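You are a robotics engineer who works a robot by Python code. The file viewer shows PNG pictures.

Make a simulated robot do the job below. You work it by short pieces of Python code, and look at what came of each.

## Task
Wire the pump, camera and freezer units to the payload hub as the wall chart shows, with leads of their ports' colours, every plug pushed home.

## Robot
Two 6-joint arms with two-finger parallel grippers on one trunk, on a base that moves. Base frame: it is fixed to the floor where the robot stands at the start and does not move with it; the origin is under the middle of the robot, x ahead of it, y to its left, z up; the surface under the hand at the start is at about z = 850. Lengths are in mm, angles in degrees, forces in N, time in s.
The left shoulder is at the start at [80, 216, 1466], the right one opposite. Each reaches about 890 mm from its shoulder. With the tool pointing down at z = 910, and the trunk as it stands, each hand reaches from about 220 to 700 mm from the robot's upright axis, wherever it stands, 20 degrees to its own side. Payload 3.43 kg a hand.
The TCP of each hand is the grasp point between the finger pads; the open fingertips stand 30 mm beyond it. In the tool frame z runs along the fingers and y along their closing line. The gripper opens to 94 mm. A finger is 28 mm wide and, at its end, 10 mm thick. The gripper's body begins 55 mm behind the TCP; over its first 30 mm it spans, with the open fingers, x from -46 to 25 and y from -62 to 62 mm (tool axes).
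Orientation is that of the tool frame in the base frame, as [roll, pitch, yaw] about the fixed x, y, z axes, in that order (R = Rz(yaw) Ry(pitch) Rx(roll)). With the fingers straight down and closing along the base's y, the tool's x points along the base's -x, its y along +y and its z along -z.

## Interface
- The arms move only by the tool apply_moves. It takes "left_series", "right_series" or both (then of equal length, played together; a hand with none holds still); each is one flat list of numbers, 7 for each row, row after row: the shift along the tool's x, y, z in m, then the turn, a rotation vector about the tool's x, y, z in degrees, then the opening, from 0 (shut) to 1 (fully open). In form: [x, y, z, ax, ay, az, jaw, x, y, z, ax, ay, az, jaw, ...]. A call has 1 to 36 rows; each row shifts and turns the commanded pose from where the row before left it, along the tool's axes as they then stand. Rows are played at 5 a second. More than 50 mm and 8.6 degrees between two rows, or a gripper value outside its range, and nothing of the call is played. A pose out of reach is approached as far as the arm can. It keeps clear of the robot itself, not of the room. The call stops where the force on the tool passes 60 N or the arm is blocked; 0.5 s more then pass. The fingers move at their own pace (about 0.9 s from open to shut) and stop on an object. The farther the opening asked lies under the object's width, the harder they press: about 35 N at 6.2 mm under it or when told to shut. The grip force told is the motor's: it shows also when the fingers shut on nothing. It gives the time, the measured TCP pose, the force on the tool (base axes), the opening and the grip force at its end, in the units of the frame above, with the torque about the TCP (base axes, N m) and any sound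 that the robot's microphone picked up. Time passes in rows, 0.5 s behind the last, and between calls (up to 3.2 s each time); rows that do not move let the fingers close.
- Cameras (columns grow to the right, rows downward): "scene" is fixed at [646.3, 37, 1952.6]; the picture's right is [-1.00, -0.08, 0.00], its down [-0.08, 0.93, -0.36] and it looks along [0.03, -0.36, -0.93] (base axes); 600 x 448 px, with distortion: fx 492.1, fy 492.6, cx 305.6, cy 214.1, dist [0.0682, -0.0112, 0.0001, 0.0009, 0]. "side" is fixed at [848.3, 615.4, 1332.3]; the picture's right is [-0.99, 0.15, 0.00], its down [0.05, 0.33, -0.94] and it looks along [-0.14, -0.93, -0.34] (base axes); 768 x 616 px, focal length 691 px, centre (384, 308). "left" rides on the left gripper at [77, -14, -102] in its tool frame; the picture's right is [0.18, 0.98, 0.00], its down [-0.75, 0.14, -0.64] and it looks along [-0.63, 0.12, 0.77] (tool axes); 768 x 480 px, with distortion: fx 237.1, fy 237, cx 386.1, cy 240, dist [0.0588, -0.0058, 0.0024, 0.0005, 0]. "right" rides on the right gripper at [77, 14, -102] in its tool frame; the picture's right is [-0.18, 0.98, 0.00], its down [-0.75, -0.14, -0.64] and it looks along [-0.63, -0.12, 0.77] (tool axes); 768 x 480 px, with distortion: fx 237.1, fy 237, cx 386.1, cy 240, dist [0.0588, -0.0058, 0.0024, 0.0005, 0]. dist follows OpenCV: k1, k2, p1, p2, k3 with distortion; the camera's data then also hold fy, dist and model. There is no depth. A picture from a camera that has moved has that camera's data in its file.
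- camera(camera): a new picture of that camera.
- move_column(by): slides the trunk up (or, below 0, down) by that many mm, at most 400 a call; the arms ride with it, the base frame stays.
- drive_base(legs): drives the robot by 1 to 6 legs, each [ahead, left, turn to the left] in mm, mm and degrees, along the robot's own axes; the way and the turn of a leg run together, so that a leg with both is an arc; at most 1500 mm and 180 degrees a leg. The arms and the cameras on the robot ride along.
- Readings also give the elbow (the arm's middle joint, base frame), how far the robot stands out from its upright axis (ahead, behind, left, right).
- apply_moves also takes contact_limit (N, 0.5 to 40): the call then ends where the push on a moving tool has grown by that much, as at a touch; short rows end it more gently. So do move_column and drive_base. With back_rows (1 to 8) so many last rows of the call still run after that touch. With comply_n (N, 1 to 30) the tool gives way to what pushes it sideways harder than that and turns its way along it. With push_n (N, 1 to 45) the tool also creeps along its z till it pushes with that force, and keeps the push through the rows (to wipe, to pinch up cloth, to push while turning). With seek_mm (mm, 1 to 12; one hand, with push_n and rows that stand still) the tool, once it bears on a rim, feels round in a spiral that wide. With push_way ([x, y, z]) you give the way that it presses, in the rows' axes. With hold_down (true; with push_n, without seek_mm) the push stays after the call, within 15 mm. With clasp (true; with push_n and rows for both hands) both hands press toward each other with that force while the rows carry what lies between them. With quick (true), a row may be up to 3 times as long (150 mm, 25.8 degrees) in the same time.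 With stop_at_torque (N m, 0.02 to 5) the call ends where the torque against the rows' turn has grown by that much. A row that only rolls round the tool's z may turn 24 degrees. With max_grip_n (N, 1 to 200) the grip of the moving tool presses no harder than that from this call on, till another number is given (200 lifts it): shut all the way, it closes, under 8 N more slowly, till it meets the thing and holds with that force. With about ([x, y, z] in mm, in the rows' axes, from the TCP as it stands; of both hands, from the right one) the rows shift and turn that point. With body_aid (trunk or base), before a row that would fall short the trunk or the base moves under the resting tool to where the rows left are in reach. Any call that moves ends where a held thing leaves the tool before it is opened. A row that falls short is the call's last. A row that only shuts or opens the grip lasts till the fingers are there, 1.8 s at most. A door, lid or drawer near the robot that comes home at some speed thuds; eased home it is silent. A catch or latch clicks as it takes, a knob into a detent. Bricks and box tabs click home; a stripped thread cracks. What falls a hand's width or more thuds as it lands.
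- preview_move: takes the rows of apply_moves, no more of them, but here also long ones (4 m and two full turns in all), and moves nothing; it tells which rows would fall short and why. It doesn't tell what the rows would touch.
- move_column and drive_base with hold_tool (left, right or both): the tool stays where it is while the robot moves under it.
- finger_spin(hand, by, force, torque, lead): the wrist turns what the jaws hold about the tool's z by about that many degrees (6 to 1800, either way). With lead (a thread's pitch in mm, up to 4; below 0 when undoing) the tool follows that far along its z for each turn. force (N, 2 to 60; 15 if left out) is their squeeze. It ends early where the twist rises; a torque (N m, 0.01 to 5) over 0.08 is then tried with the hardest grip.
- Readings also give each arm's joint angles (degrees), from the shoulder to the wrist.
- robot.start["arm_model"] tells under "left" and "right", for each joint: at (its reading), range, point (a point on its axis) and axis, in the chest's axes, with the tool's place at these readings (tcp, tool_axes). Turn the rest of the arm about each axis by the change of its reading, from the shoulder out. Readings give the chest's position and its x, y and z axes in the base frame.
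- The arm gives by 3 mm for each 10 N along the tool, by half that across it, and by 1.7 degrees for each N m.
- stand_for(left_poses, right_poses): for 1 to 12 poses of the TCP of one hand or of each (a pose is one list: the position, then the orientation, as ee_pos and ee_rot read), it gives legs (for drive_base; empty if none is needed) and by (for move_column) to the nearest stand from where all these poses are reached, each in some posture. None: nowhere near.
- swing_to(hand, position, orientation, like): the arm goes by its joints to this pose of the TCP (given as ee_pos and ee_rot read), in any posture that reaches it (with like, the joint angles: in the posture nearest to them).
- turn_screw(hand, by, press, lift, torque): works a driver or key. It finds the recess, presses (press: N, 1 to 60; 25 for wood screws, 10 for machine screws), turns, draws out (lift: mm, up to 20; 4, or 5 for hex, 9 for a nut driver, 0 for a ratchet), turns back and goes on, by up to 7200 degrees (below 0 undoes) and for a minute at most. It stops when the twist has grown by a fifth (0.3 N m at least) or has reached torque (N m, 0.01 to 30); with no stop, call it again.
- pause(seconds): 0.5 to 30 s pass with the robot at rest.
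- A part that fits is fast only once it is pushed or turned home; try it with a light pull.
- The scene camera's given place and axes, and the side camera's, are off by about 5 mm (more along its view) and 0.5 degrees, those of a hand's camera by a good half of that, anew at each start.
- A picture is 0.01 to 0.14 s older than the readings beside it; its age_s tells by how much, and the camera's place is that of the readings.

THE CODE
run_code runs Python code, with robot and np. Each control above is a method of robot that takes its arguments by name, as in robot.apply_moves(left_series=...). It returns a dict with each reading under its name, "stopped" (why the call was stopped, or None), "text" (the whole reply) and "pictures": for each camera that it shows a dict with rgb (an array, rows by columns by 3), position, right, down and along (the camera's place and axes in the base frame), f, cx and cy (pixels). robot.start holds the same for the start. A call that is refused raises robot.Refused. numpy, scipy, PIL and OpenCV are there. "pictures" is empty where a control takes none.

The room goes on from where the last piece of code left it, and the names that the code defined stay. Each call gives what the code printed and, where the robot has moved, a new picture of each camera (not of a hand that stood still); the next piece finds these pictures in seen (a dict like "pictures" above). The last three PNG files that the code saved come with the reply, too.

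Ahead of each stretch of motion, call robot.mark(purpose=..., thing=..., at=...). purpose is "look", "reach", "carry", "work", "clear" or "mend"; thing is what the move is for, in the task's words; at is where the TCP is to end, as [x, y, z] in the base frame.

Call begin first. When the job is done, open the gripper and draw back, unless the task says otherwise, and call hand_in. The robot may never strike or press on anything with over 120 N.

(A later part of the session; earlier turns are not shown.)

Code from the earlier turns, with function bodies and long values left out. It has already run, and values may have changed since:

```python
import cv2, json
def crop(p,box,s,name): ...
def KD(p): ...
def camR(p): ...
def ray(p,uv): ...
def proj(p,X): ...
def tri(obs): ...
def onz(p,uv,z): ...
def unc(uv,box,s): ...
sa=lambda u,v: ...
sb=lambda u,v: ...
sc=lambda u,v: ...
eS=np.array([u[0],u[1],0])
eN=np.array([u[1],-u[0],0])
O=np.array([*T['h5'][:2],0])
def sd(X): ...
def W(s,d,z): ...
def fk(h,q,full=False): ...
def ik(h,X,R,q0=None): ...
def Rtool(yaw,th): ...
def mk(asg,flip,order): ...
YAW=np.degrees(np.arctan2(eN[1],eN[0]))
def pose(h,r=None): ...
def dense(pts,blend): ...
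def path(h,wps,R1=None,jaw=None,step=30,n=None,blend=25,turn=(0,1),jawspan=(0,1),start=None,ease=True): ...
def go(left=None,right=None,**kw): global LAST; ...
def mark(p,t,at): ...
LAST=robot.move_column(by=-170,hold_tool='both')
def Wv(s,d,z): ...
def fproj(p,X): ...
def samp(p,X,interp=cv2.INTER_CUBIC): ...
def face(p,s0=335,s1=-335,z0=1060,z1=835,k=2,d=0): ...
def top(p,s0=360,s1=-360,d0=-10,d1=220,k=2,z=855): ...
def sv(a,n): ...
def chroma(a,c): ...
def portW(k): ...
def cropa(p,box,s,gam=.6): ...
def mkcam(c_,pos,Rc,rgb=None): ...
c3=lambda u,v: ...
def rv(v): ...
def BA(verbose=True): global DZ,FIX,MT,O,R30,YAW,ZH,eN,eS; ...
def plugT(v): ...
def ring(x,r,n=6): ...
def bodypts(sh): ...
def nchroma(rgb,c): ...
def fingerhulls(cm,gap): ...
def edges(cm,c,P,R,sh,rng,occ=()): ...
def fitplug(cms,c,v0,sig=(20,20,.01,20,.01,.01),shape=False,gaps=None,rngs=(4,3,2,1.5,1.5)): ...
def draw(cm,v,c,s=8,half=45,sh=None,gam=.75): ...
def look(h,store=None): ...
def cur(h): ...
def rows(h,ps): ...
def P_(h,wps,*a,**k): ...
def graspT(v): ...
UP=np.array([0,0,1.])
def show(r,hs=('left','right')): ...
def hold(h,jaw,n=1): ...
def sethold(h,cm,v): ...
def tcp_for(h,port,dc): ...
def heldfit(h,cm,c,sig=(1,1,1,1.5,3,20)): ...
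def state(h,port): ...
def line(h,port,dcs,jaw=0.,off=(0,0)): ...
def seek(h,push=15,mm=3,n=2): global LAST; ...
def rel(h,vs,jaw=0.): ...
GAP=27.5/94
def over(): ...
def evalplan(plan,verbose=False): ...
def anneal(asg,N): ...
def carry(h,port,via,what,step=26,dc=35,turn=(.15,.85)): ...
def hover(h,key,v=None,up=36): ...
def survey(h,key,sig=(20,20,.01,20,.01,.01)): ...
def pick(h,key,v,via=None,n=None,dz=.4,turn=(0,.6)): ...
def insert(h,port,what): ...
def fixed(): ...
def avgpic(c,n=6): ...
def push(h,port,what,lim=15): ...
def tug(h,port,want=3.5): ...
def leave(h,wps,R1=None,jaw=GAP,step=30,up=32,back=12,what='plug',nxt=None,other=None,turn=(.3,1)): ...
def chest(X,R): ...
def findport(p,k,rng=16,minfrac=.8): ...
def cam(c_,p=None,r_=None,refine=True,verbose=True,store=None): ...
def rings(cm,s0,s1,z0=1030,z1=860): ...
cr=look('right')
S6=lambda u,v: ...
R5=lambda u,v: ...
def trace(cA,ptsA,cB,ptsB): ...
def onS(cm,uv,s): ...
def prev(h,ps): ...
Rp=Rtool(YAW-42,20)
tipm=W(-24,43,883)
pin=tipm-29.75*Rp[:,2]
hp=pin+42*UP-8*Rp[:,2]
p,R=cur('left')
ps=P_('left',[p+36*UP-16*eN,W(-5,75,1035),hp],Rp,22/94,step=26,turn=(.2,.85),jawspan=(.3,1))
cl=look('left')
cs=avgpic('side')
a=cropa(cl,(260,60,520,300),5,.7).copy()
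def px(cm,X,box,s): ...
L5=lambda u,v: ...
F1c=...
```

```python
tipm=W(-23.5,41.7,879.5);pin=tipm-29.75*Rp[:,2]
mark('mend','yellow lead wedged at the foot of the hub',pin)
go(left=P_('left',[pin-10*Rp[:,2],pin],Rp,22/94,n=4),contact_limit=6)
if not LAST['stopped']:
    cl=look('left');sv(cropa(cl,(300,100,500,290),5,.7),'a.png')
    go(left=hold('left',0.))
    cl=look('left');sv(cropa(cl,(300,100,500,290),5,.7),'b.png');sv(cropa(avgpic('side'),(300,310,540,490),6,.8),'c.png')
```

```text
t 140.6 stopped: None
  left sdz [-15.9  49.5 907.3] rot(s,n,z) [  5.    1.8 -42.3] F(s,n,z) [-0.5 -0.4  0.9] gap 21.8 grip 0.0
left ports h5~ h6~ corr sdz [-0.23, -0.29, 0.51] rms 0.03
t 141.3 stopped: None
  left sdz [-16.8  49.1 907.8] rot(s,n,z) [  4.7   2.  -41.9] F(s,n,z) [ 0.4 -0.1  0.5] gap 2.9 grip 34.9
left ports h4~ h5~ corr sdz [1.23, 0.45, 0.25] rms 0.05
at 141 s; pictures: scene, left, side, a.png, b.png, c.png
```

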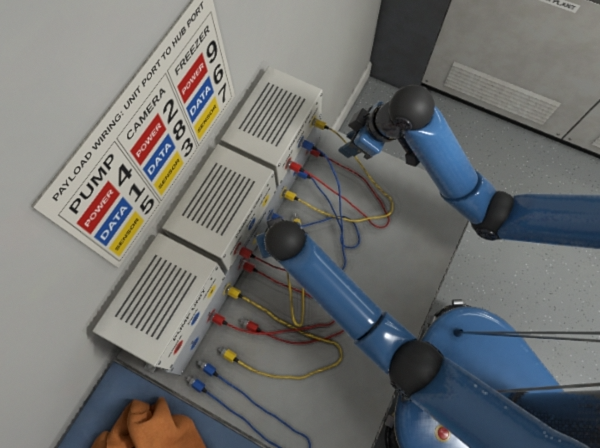

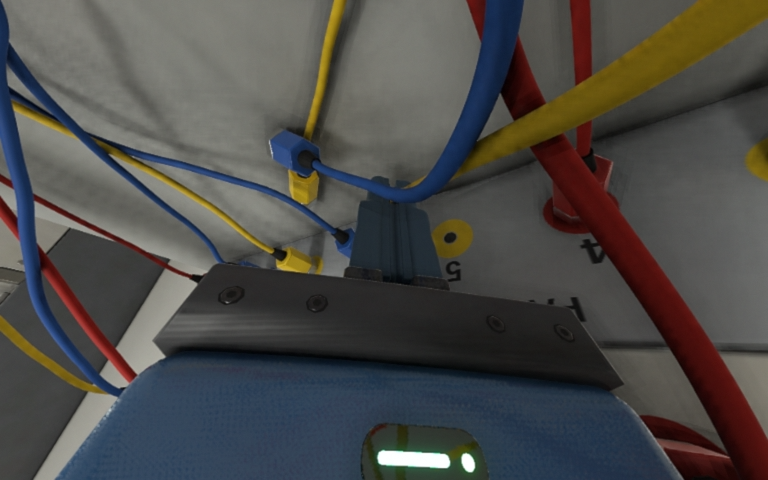

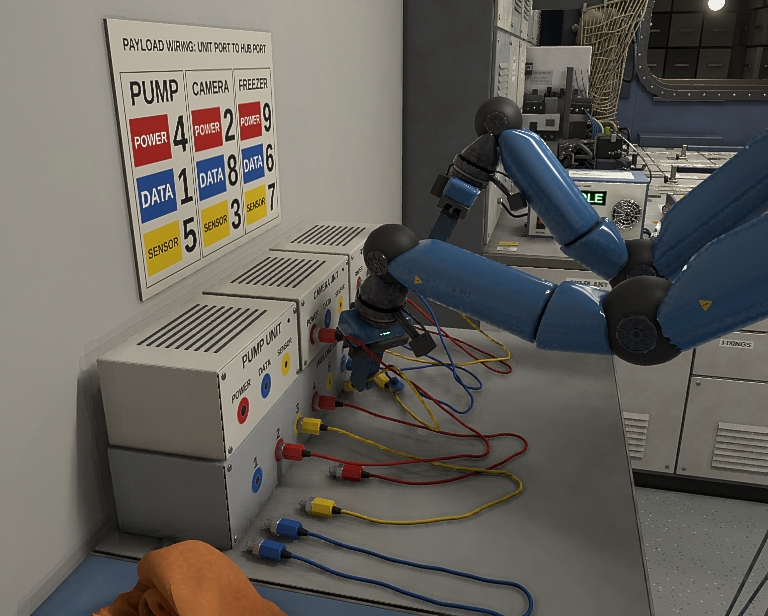

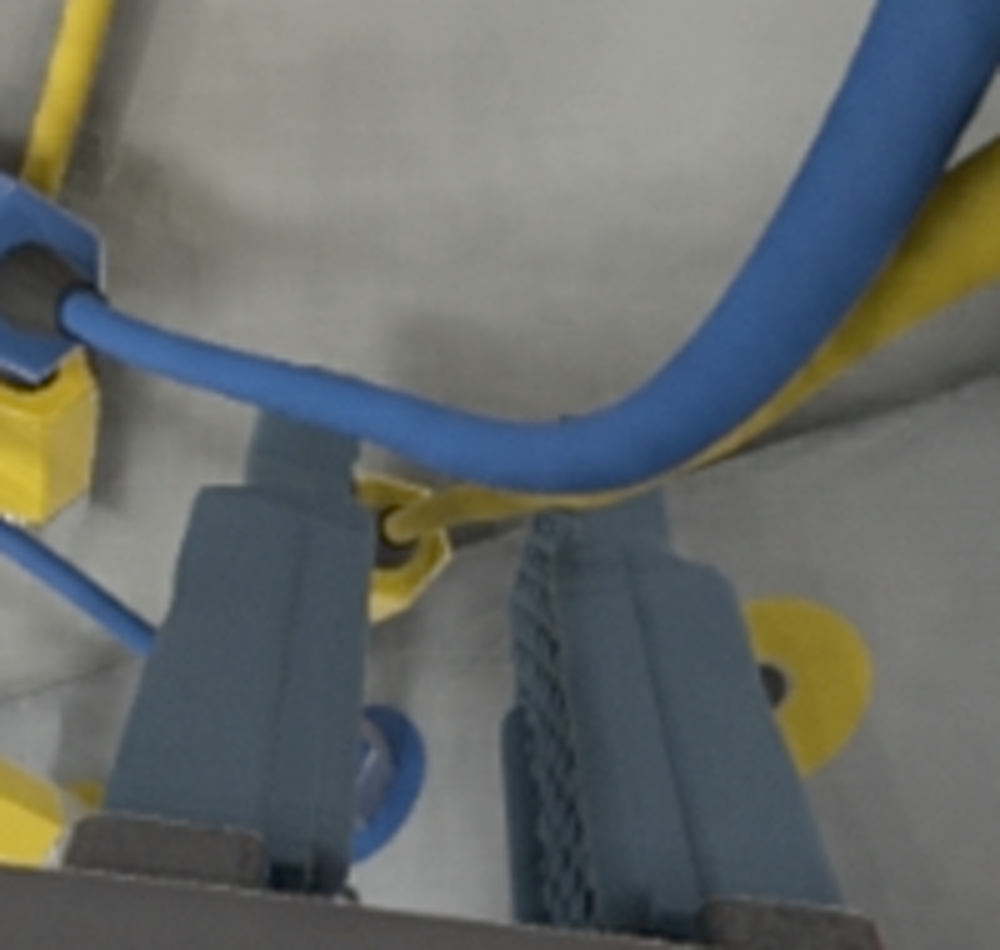

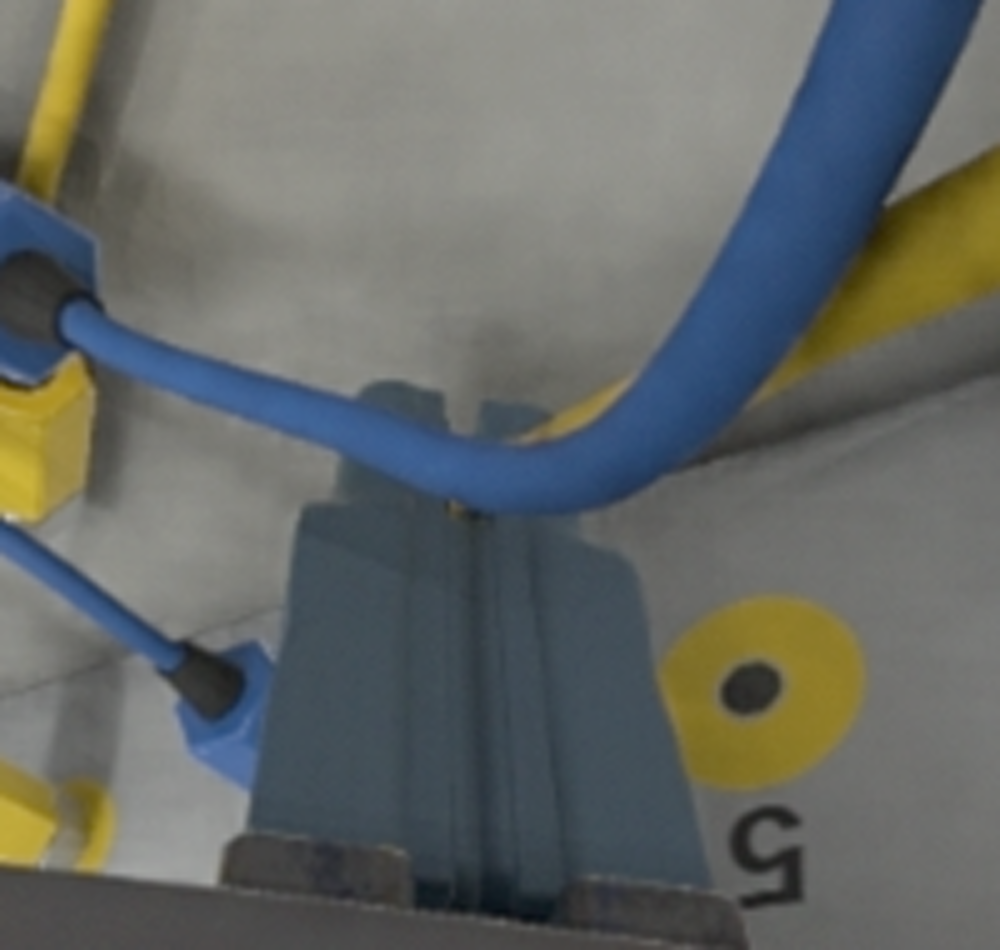

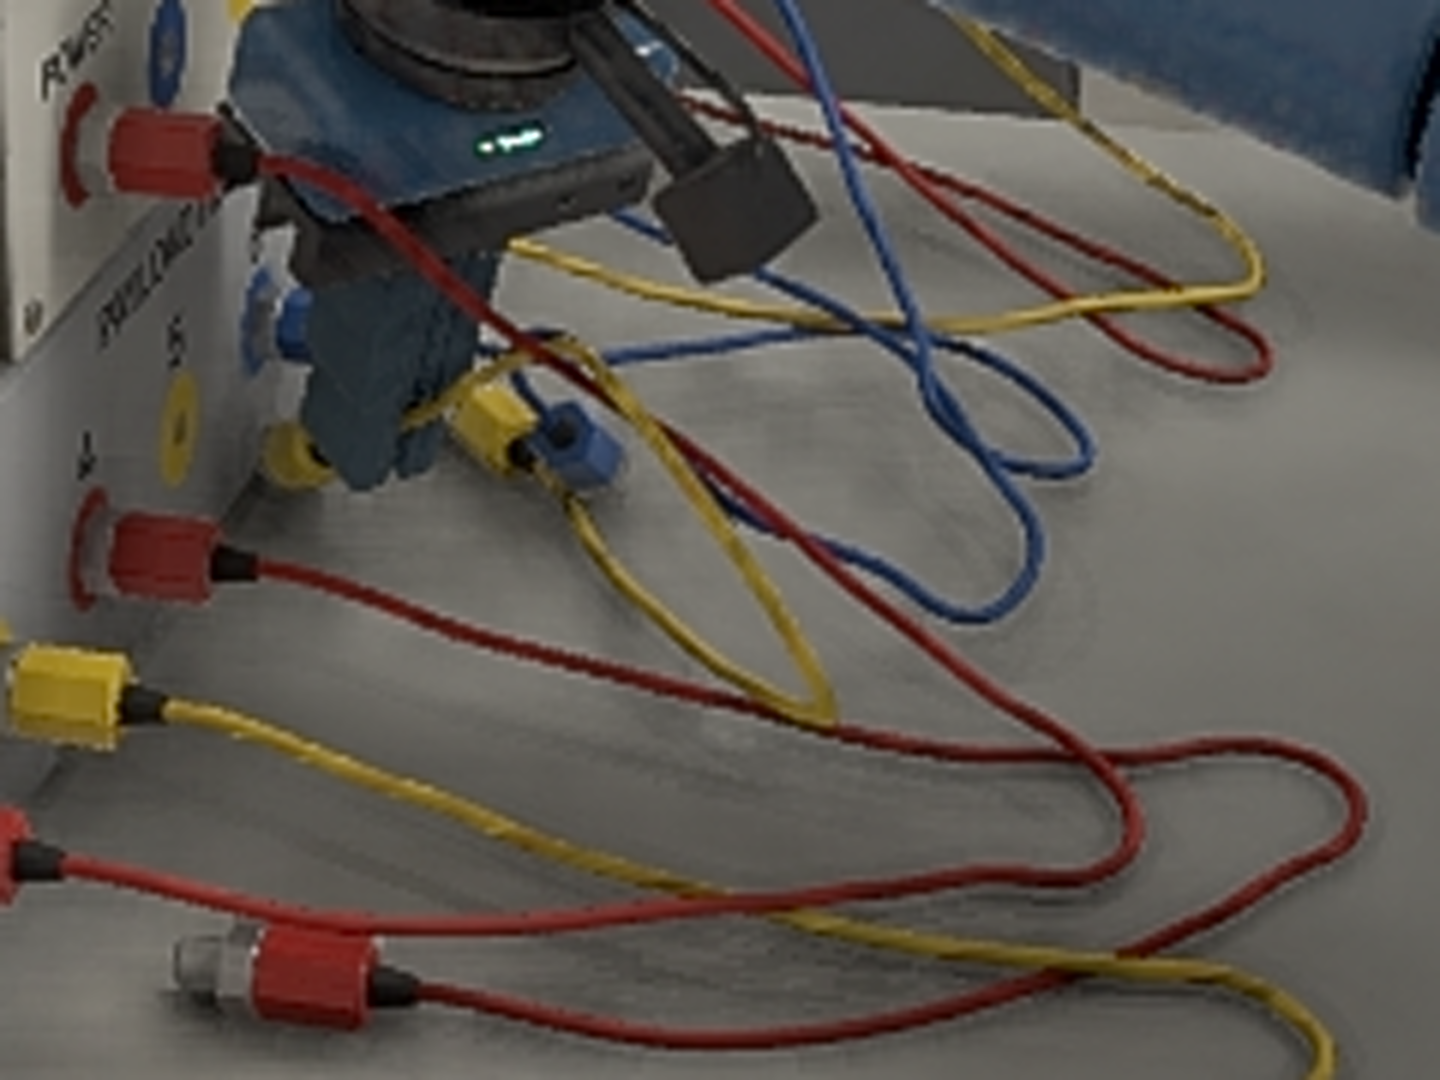

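```python
import inspect
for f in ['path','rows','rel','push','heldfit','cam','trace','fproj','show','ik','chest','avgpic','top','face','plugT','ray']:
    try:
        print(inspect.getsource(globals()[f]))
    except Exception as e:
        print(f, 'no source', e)
cl=look('left');cr=look('right');cs=avgpic('side')
sv(cropa(cl,(0,0,768,480),2,.7),'a.png');sv(cropa(cr,(0,0,768,480),2,.7),'b.png');sv(cropa(cs,(0,0,768,616),2,.7),'c.png')
print(LAST['text'])
```

```text
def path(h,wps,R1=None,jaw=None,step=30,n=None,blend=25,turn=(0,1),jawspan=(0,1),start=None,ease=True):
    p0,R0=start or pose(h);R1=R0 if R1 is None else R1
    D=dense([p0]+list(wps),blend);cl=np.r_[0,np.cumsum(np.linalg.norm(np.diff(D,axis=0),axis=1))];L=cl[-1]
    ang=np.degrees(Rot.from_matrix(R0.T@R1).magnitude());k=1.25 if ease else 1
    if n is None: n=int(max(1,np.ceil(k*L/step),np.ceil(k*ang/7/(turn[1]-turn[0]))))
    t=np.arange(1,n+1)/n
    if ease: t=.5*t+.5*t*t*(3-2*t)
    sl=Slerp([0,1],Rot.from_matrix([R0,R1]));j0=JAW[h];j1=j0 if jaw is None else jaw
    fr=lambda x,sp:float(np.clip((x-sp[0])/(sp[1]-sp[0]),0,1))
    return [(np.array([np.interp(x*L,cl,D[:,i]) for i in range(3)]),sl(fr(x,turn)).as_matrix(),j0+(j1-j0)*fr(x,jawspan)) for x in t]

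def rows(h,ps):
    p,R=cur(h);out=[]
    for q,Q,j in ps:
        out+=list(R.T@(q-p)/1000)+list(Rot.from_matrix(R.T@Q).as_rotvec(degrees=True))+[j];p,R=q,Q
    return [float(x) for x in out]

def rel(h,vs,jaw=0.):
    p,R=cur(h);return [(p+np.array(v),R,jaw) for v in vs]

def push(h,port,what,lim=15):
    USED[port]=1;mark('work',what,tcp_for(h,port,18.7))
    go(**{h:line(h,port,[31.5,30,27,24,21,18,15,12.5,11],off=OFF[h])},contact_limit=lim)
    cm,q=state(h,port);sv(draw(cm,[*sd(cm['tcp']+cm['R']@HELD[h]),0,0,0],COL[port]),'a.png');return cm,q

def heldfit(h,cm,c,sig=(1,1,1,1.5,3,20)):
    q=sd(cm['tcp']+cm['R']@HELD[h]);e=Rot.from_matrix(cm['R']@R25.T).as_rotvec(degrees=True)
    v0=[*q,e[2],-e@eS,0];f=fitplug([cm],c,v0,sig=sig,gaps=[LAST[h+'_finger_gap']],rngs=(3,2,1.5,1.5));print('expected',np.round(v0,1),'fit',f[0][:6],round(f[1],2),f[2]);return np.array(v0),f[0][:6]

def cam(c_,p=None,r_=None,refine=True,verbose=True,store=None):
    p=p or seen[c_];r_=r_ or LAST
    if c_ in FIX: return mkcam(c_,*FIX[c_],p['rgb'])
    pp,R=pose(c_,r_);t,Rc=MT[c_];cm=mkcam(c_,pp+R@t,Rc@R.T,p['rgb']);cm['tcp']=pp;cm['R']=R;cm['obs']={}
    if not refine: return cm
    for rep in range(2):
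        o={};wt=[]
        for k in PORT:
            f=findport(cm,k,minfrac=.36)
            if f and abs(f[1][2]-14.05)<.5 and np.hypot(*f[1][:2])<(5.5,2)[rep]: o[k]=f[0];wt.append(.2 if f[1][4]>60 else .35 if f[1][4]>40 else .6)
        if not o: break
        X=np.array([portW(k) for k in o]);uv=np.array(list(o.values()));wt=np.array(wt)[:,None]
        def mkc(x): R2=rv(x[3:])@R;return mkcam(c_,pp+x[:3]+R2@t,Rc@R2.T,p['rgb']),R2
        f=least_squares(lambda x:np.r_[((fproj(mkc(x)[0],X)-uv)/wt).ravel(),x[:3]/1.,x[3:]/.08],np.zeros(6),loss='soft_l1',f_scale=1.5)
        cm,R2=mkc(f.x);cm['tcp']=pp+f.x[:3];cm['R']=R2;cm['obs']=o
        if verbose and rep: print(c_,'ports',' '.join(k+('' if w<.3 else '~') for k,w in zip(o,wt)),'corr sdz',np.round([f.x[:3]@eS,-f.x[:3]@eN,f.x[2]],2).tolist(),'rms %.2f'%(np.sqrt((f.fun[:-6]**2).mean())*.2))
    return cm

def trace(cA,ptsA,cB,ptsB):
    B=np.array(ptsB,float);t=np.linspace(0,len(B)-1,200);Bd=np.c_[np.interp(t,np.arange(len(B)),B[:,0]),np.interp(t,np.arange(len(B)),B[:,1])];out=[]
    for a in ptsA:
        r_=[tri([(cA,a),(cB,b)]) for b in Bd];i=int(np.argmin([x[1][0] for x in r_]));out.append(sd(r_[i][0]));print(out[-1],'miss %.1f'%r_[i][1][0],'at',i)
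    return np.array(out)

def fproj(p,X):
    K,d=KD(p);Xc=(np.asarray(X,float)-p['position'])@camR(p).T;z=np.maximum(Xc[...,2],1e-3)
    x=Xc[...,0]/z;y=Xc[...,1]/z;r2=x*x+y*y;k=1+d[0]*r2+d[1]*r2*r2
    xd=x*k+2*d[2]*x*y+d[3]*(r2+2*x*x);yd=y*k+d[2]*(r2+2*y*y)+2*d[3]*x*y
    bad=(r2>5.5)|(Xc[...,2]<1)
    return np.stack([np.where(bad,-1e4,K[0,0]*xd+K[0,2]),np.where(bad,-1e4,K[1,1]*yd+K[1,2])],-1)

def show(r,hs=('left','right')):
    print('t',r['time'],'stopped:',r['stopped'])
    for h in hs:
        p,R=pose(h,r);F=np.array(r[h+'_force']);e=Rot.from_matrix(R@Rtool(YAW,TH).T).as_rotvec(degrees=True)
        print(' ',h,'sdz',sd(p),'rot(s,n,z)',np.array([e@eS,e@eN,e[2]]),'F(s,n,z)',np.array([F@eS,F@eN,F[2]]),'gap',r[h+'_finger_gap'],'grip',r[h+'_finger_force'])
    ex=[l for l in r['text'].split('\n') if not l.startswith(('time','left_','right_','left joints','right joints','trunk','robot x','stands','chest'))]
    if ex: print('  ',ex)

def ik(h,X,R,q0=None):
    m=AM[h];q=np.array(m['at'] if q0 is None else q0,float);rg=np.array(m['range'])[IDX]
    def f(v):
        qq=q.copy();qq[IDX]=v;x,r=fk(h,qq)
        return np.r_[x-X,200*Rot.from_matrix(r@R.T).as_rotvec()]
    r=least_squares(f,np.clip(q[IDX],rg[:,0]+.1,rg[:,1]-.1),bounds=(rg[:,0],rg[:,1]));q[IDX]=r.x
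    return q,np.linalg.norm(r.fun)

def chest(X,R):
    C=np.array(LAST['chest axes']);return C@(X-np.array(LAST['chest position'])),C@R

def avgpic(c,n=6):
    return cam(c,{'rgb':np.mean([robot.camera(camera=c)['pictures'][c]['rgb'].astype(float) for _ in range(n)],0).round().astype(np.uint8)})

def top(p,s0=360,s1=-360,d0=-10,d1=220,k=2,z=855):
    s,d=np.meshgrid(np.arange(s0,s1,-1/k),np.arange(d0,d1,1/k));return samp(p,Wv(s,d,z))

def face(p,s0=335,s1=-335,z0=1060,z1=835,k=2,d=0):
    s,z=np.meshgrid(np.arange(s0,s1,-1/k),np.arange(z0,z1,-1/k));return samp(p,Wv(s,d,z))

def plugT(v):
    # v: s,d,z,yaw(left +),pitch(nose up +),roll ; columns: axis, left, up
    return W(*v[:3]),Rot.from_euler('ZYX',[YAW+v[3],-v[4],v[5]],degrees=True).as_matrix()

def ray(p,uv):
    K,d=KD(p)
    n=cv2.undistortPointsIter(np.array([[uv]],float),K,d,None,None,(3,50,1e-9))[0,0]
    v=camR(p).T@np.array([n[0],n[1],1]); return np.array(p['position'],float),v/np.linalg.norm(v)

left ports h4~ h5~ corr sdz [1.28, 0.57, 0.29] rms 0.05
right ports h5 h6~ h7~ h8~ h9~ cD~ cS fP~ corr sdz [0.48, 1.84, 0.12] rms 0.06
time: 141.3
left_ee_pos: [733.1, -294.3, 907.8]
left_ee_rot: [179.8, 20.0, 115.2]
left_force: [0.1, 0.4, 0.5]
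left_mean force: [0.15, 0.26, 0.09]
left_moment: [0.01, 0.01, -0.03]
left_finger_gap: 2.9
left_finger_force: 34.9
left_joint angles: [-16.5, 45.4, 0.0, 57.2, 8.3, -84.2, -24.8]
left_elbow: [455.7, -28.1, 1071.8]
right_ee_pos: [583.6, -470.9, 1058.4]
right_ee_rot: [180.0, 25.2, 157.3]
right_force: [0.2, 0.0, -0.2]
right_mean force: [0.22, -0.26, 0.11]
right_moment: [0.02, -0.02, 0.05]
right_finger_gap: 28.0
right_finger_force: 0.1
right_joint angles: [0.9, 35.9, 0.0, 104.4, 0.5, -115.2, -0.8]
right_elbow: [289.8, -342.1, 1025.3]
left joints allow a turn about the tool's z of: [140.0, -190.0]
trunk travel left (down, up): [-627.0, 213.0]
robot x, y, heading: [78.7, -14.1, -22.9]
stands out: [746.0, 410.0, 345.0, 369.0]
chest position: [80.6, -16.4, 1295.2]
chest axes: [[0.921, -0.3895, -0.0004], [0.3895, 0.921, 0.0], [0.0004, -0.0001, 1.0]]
at 141 s; pictures: a.png, b.png, c.png
```

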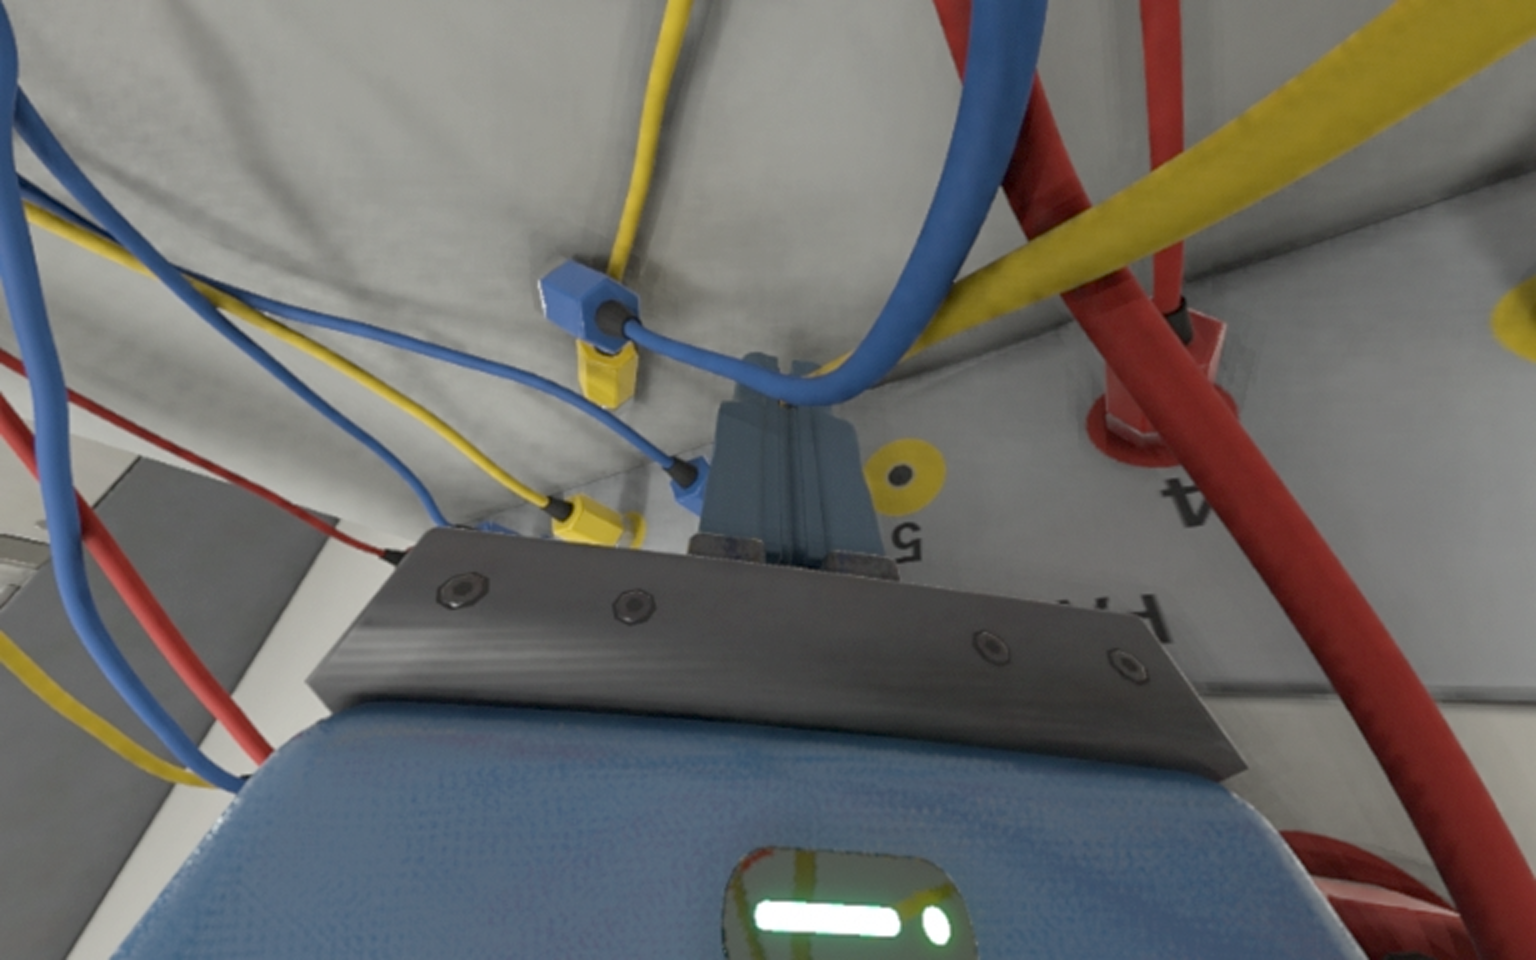

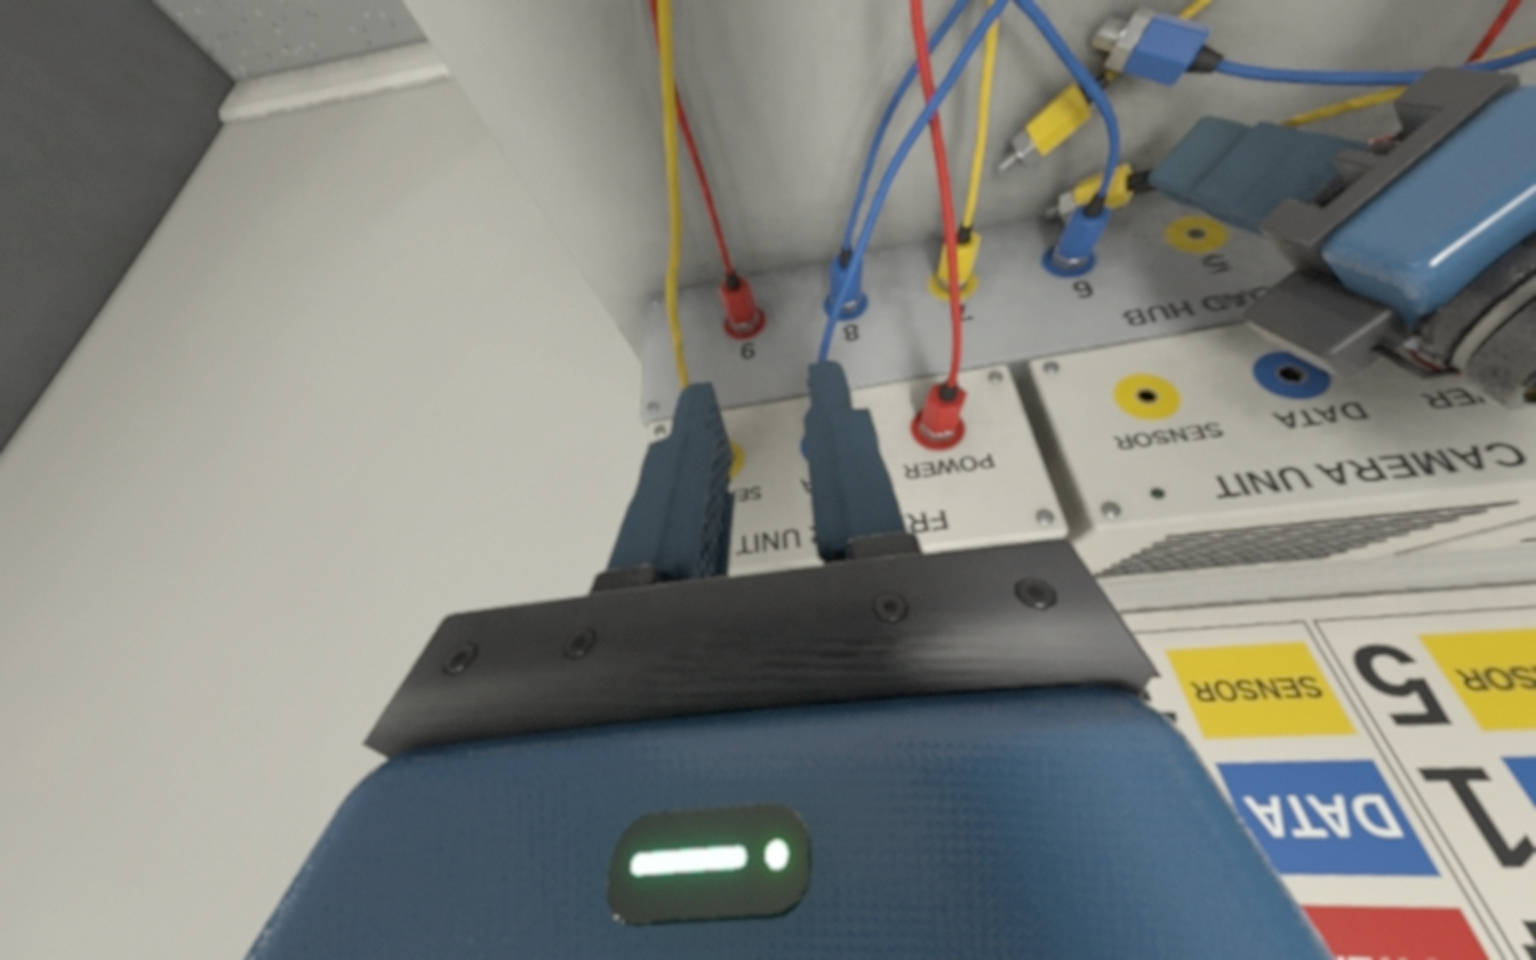

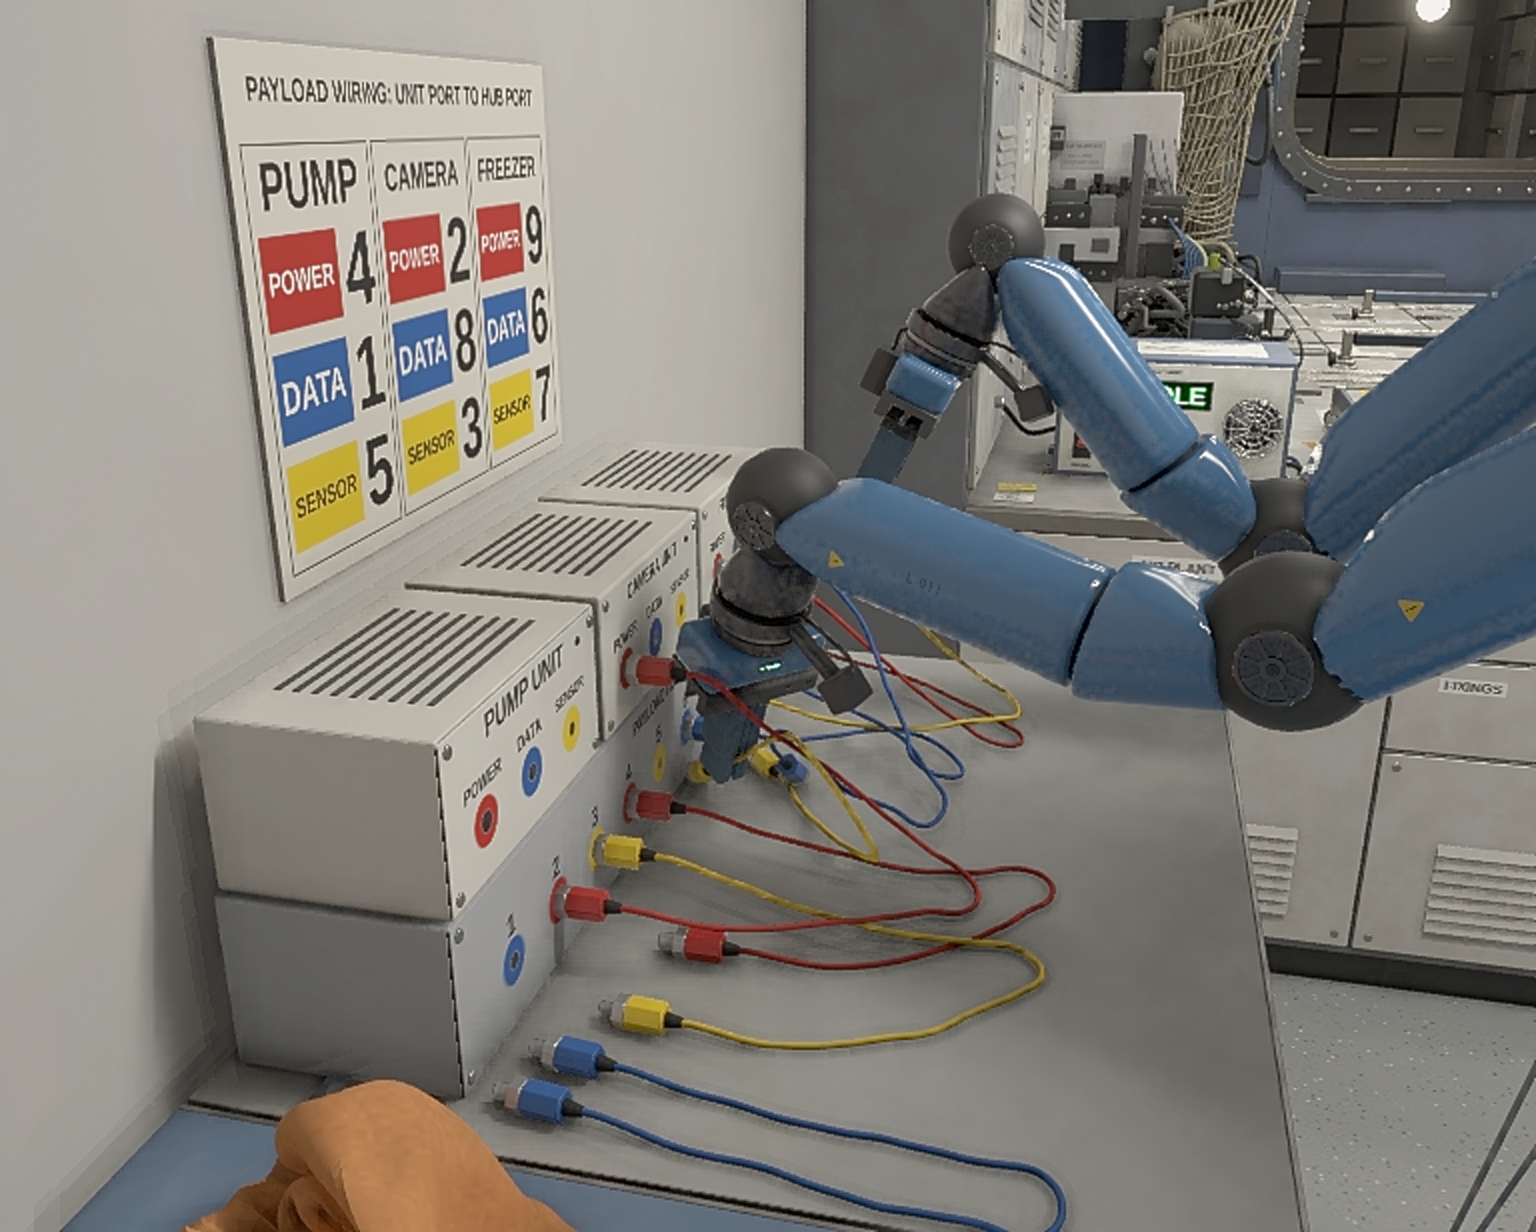

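```python
def avgh(h,n=6):
    return cam(h,{'rgb':np.mean([robot.camera(camera=h)['pictures'][h]['rgb'].astype(float) for _ in range(n)],0).round().astype(np.uint8)})
cr=avgh('right');cl=avgh('left');cs=avgpic('side',12)
sv(cropa(cr,(488,0,768,140),5,.7),'a.png');sv(cropa(cs,(330,310,510,450),8,.7),'b.png');sv(over(),'c.png')
print(sd(cl['position']),sd(cr['position']),sd(cs['position']))
```

```text
right ports h5 h6~ h7~ h8~ h9~ cD~ cS fP~ corr sdz [0.46, 1.82, 0.16] rms 0.06
left ports h4~ h5~ corr sdz [1.25, 0.45, 0.24] rms 0.05
[ 39.2 132.5 972. ] [-221.8  232.5 1114.8] [ 869.5  299.6 1332.7]
at 141 s; pictures: a.png, b.png, c.png
```

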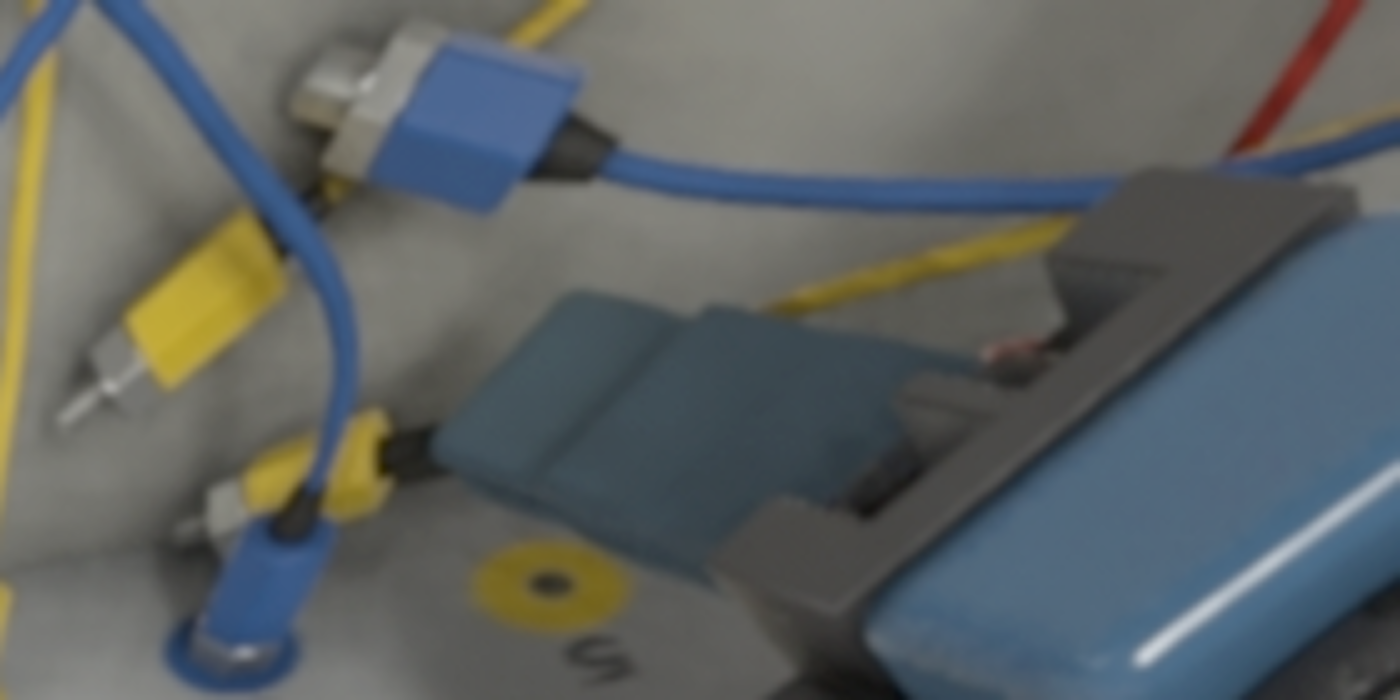

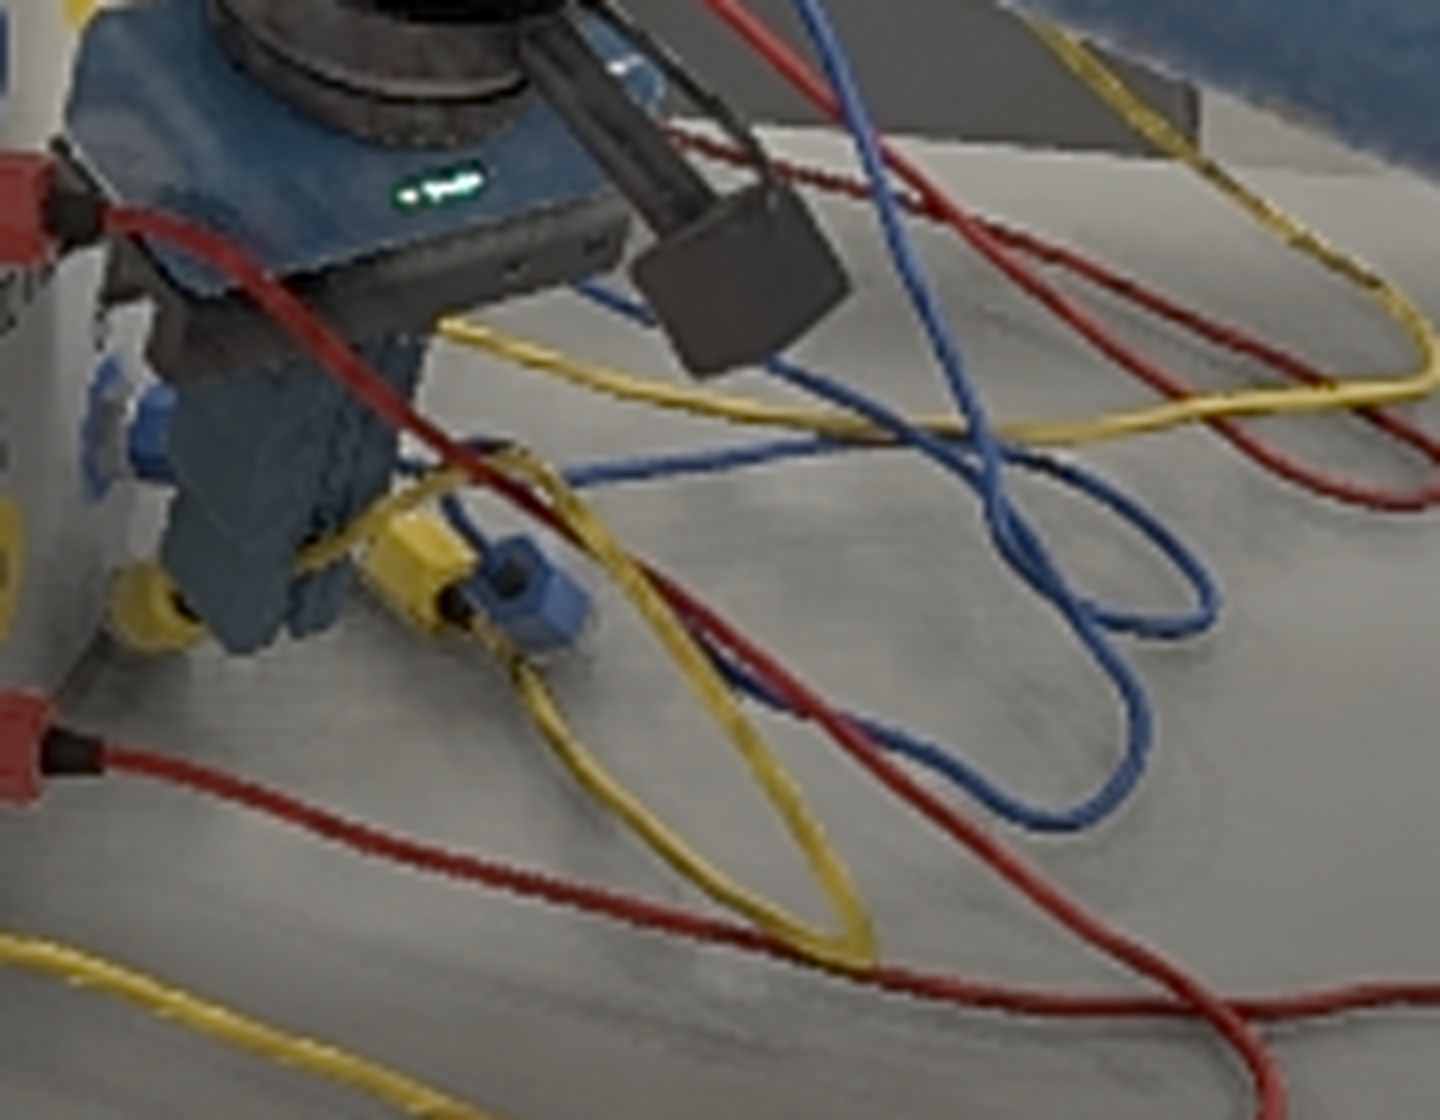

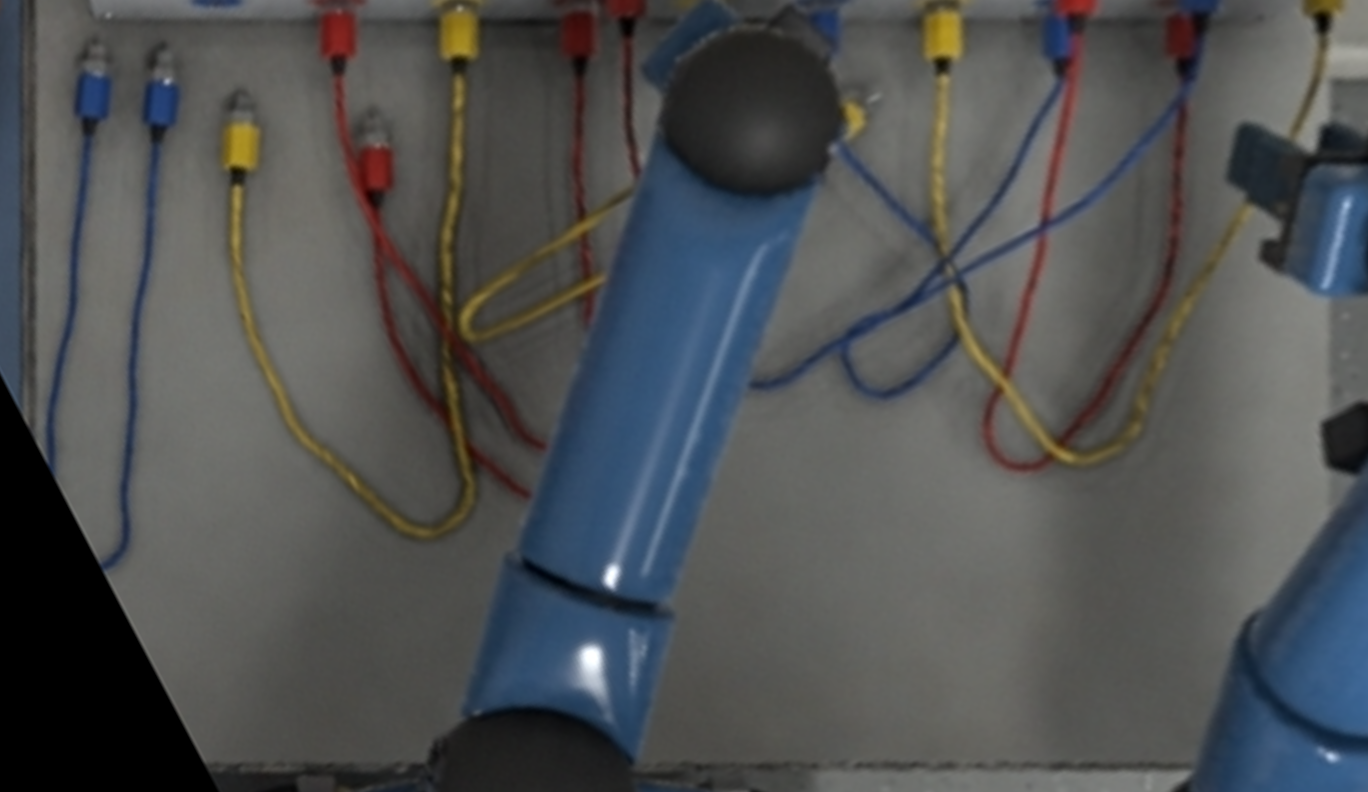

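```python
yl=[(410,187),(420,182),(475,152),(525,131),(600,98),(700,38),(750,10)];bl=[(315,162),(330,171),(380,189),(415,195),(445,180),(470,135),(495,60),(507,5)]
print('yellow');Y=trace(cr,[(644,61.6),(668,55),(700,46),(746,29.6),(767,22.6)],cl,yl)
print('blue');B=trace(cr,[(612,33),(648,38),(688,39),(708,38),(738,33),(767,26)],cl,bl)
S=lambda x,y:(330+x/8,310+y/8)
print('yellow by side');Y2=trace(cl,yl[1:],cs,[S(*p) for p in [(300,562),(380,515),(450,470),(510,455),(560,490),(640,590),(740,730),(860,930)]])
print('red by side');R2=trace(cl,[(478,10),(500,50),(525,100),(550,140),(600,205),(700,370)],cs,[S(*p) for p in [(110,215),(220,255),(330,350),(480,465),(640,565),(830,730),(1000,870)]])
```

```text
yellow
[101.7 -21.9 793.1] miss 0.1 at 132
[ 90.4   5.7 825.9] miss 0.5 at 132
[ 11.5  78.4 916.2] miss 0.8 at 0
[ 66.6  63.5 892.1] miss 0.0 at 131
[ 51.9  79.9 911.6] miss 0.0 at 112
blue
[-35.9  82.9 884. ] miss 0.0 at 9
[-17.3  82.3 900. ] miss 0.0 at 37
[ -0.2  84.2 914.7] miss 0.0 at 53
[  7.1  85.9 920.9] miss 0.0 at 63
[ 15.5  90.4 929.1] miss 0.0 at 76
[ 27.4  92.5 931.6] miss 0.0 at 114
yellow by side
[ 21.   92.2 929.1] miss 0.0 at 60
[ 35.8 103.2 938.8] miss 0.0 at 80
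[ 42.4 106.9 942.6] miss 0.1 at 86
[ 48.7 109.2 945. ] miss 0.0 at 89
[ 53.9 112.2 946.3] miss 0.1 at 95
[ 55.7 113.  946.9] miss 0.0 at 96
red by side
[ 40.4 117.3 930.2] miss 0.1 at 119
[ 41.8 112.8 933.6] miss 0.2 at 113
[ 43.4 107.3 937.6] miss 0.1 at 106
[ 45.2 102.6 941.4] miss 0.0 at 100
[ 48.8  94.9 949. ] miss 0.1 at 89
[ 54.9  75.8 966.8] miss 0.1 at 61
at 141 s; pictures: none, as the robot has not moved
```

```python
cl=look('left')
R1=Rtool(YAW-25,20)
ps=P_('left',[W(-13,62,928),W(-12,74,960),W(-10,105,1025)],R1,0.,step=16,turn=(.55,1))
prev('left',ps);print(len(ps))
mark('mend','yellow lead (pump sensor), wedged plug',W(-10,105,1025))
go(left=ps)
cl=look('left');cr=look('right');cs=avgpic('side',8)
sv(cropa(cr,(368,0,768,260),3.5,.7),'a.png');sv(cropa(cs,(300,250,540,490),5,.7),'b.png');sv(cropa(cl,(0,0,768,480),2,.7),'c.png')
```

```text
left ports h4~ h5~ corr sdz [1.27, 0.54, 0.26] rms 0.06
every row is in reach
11
t 144.1 stopped: None
  left sdz [ -10.1  105.4 1023. ] rot(s,n,z) [  4.7   1.  -25.1] F(s,n,z) [-0.6 -0.1  0.6] gap 2.9 grip 35.1
left ports h2~ h3~ h4~ h5 h7~ h8~ h9~ pS cP~ fP~ fS~ corr sdz [-0.69, 0.08, 0.64] rms 0.07
right ports h3~ h5 h6~ h7~ h8~ h9~ cP~ cD cS fP~ corr sdz [0.39, 1.54, 0.15] rms 0.08
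at 144 s; pictures: scene, left, side, a.png, b.png, c.png
```

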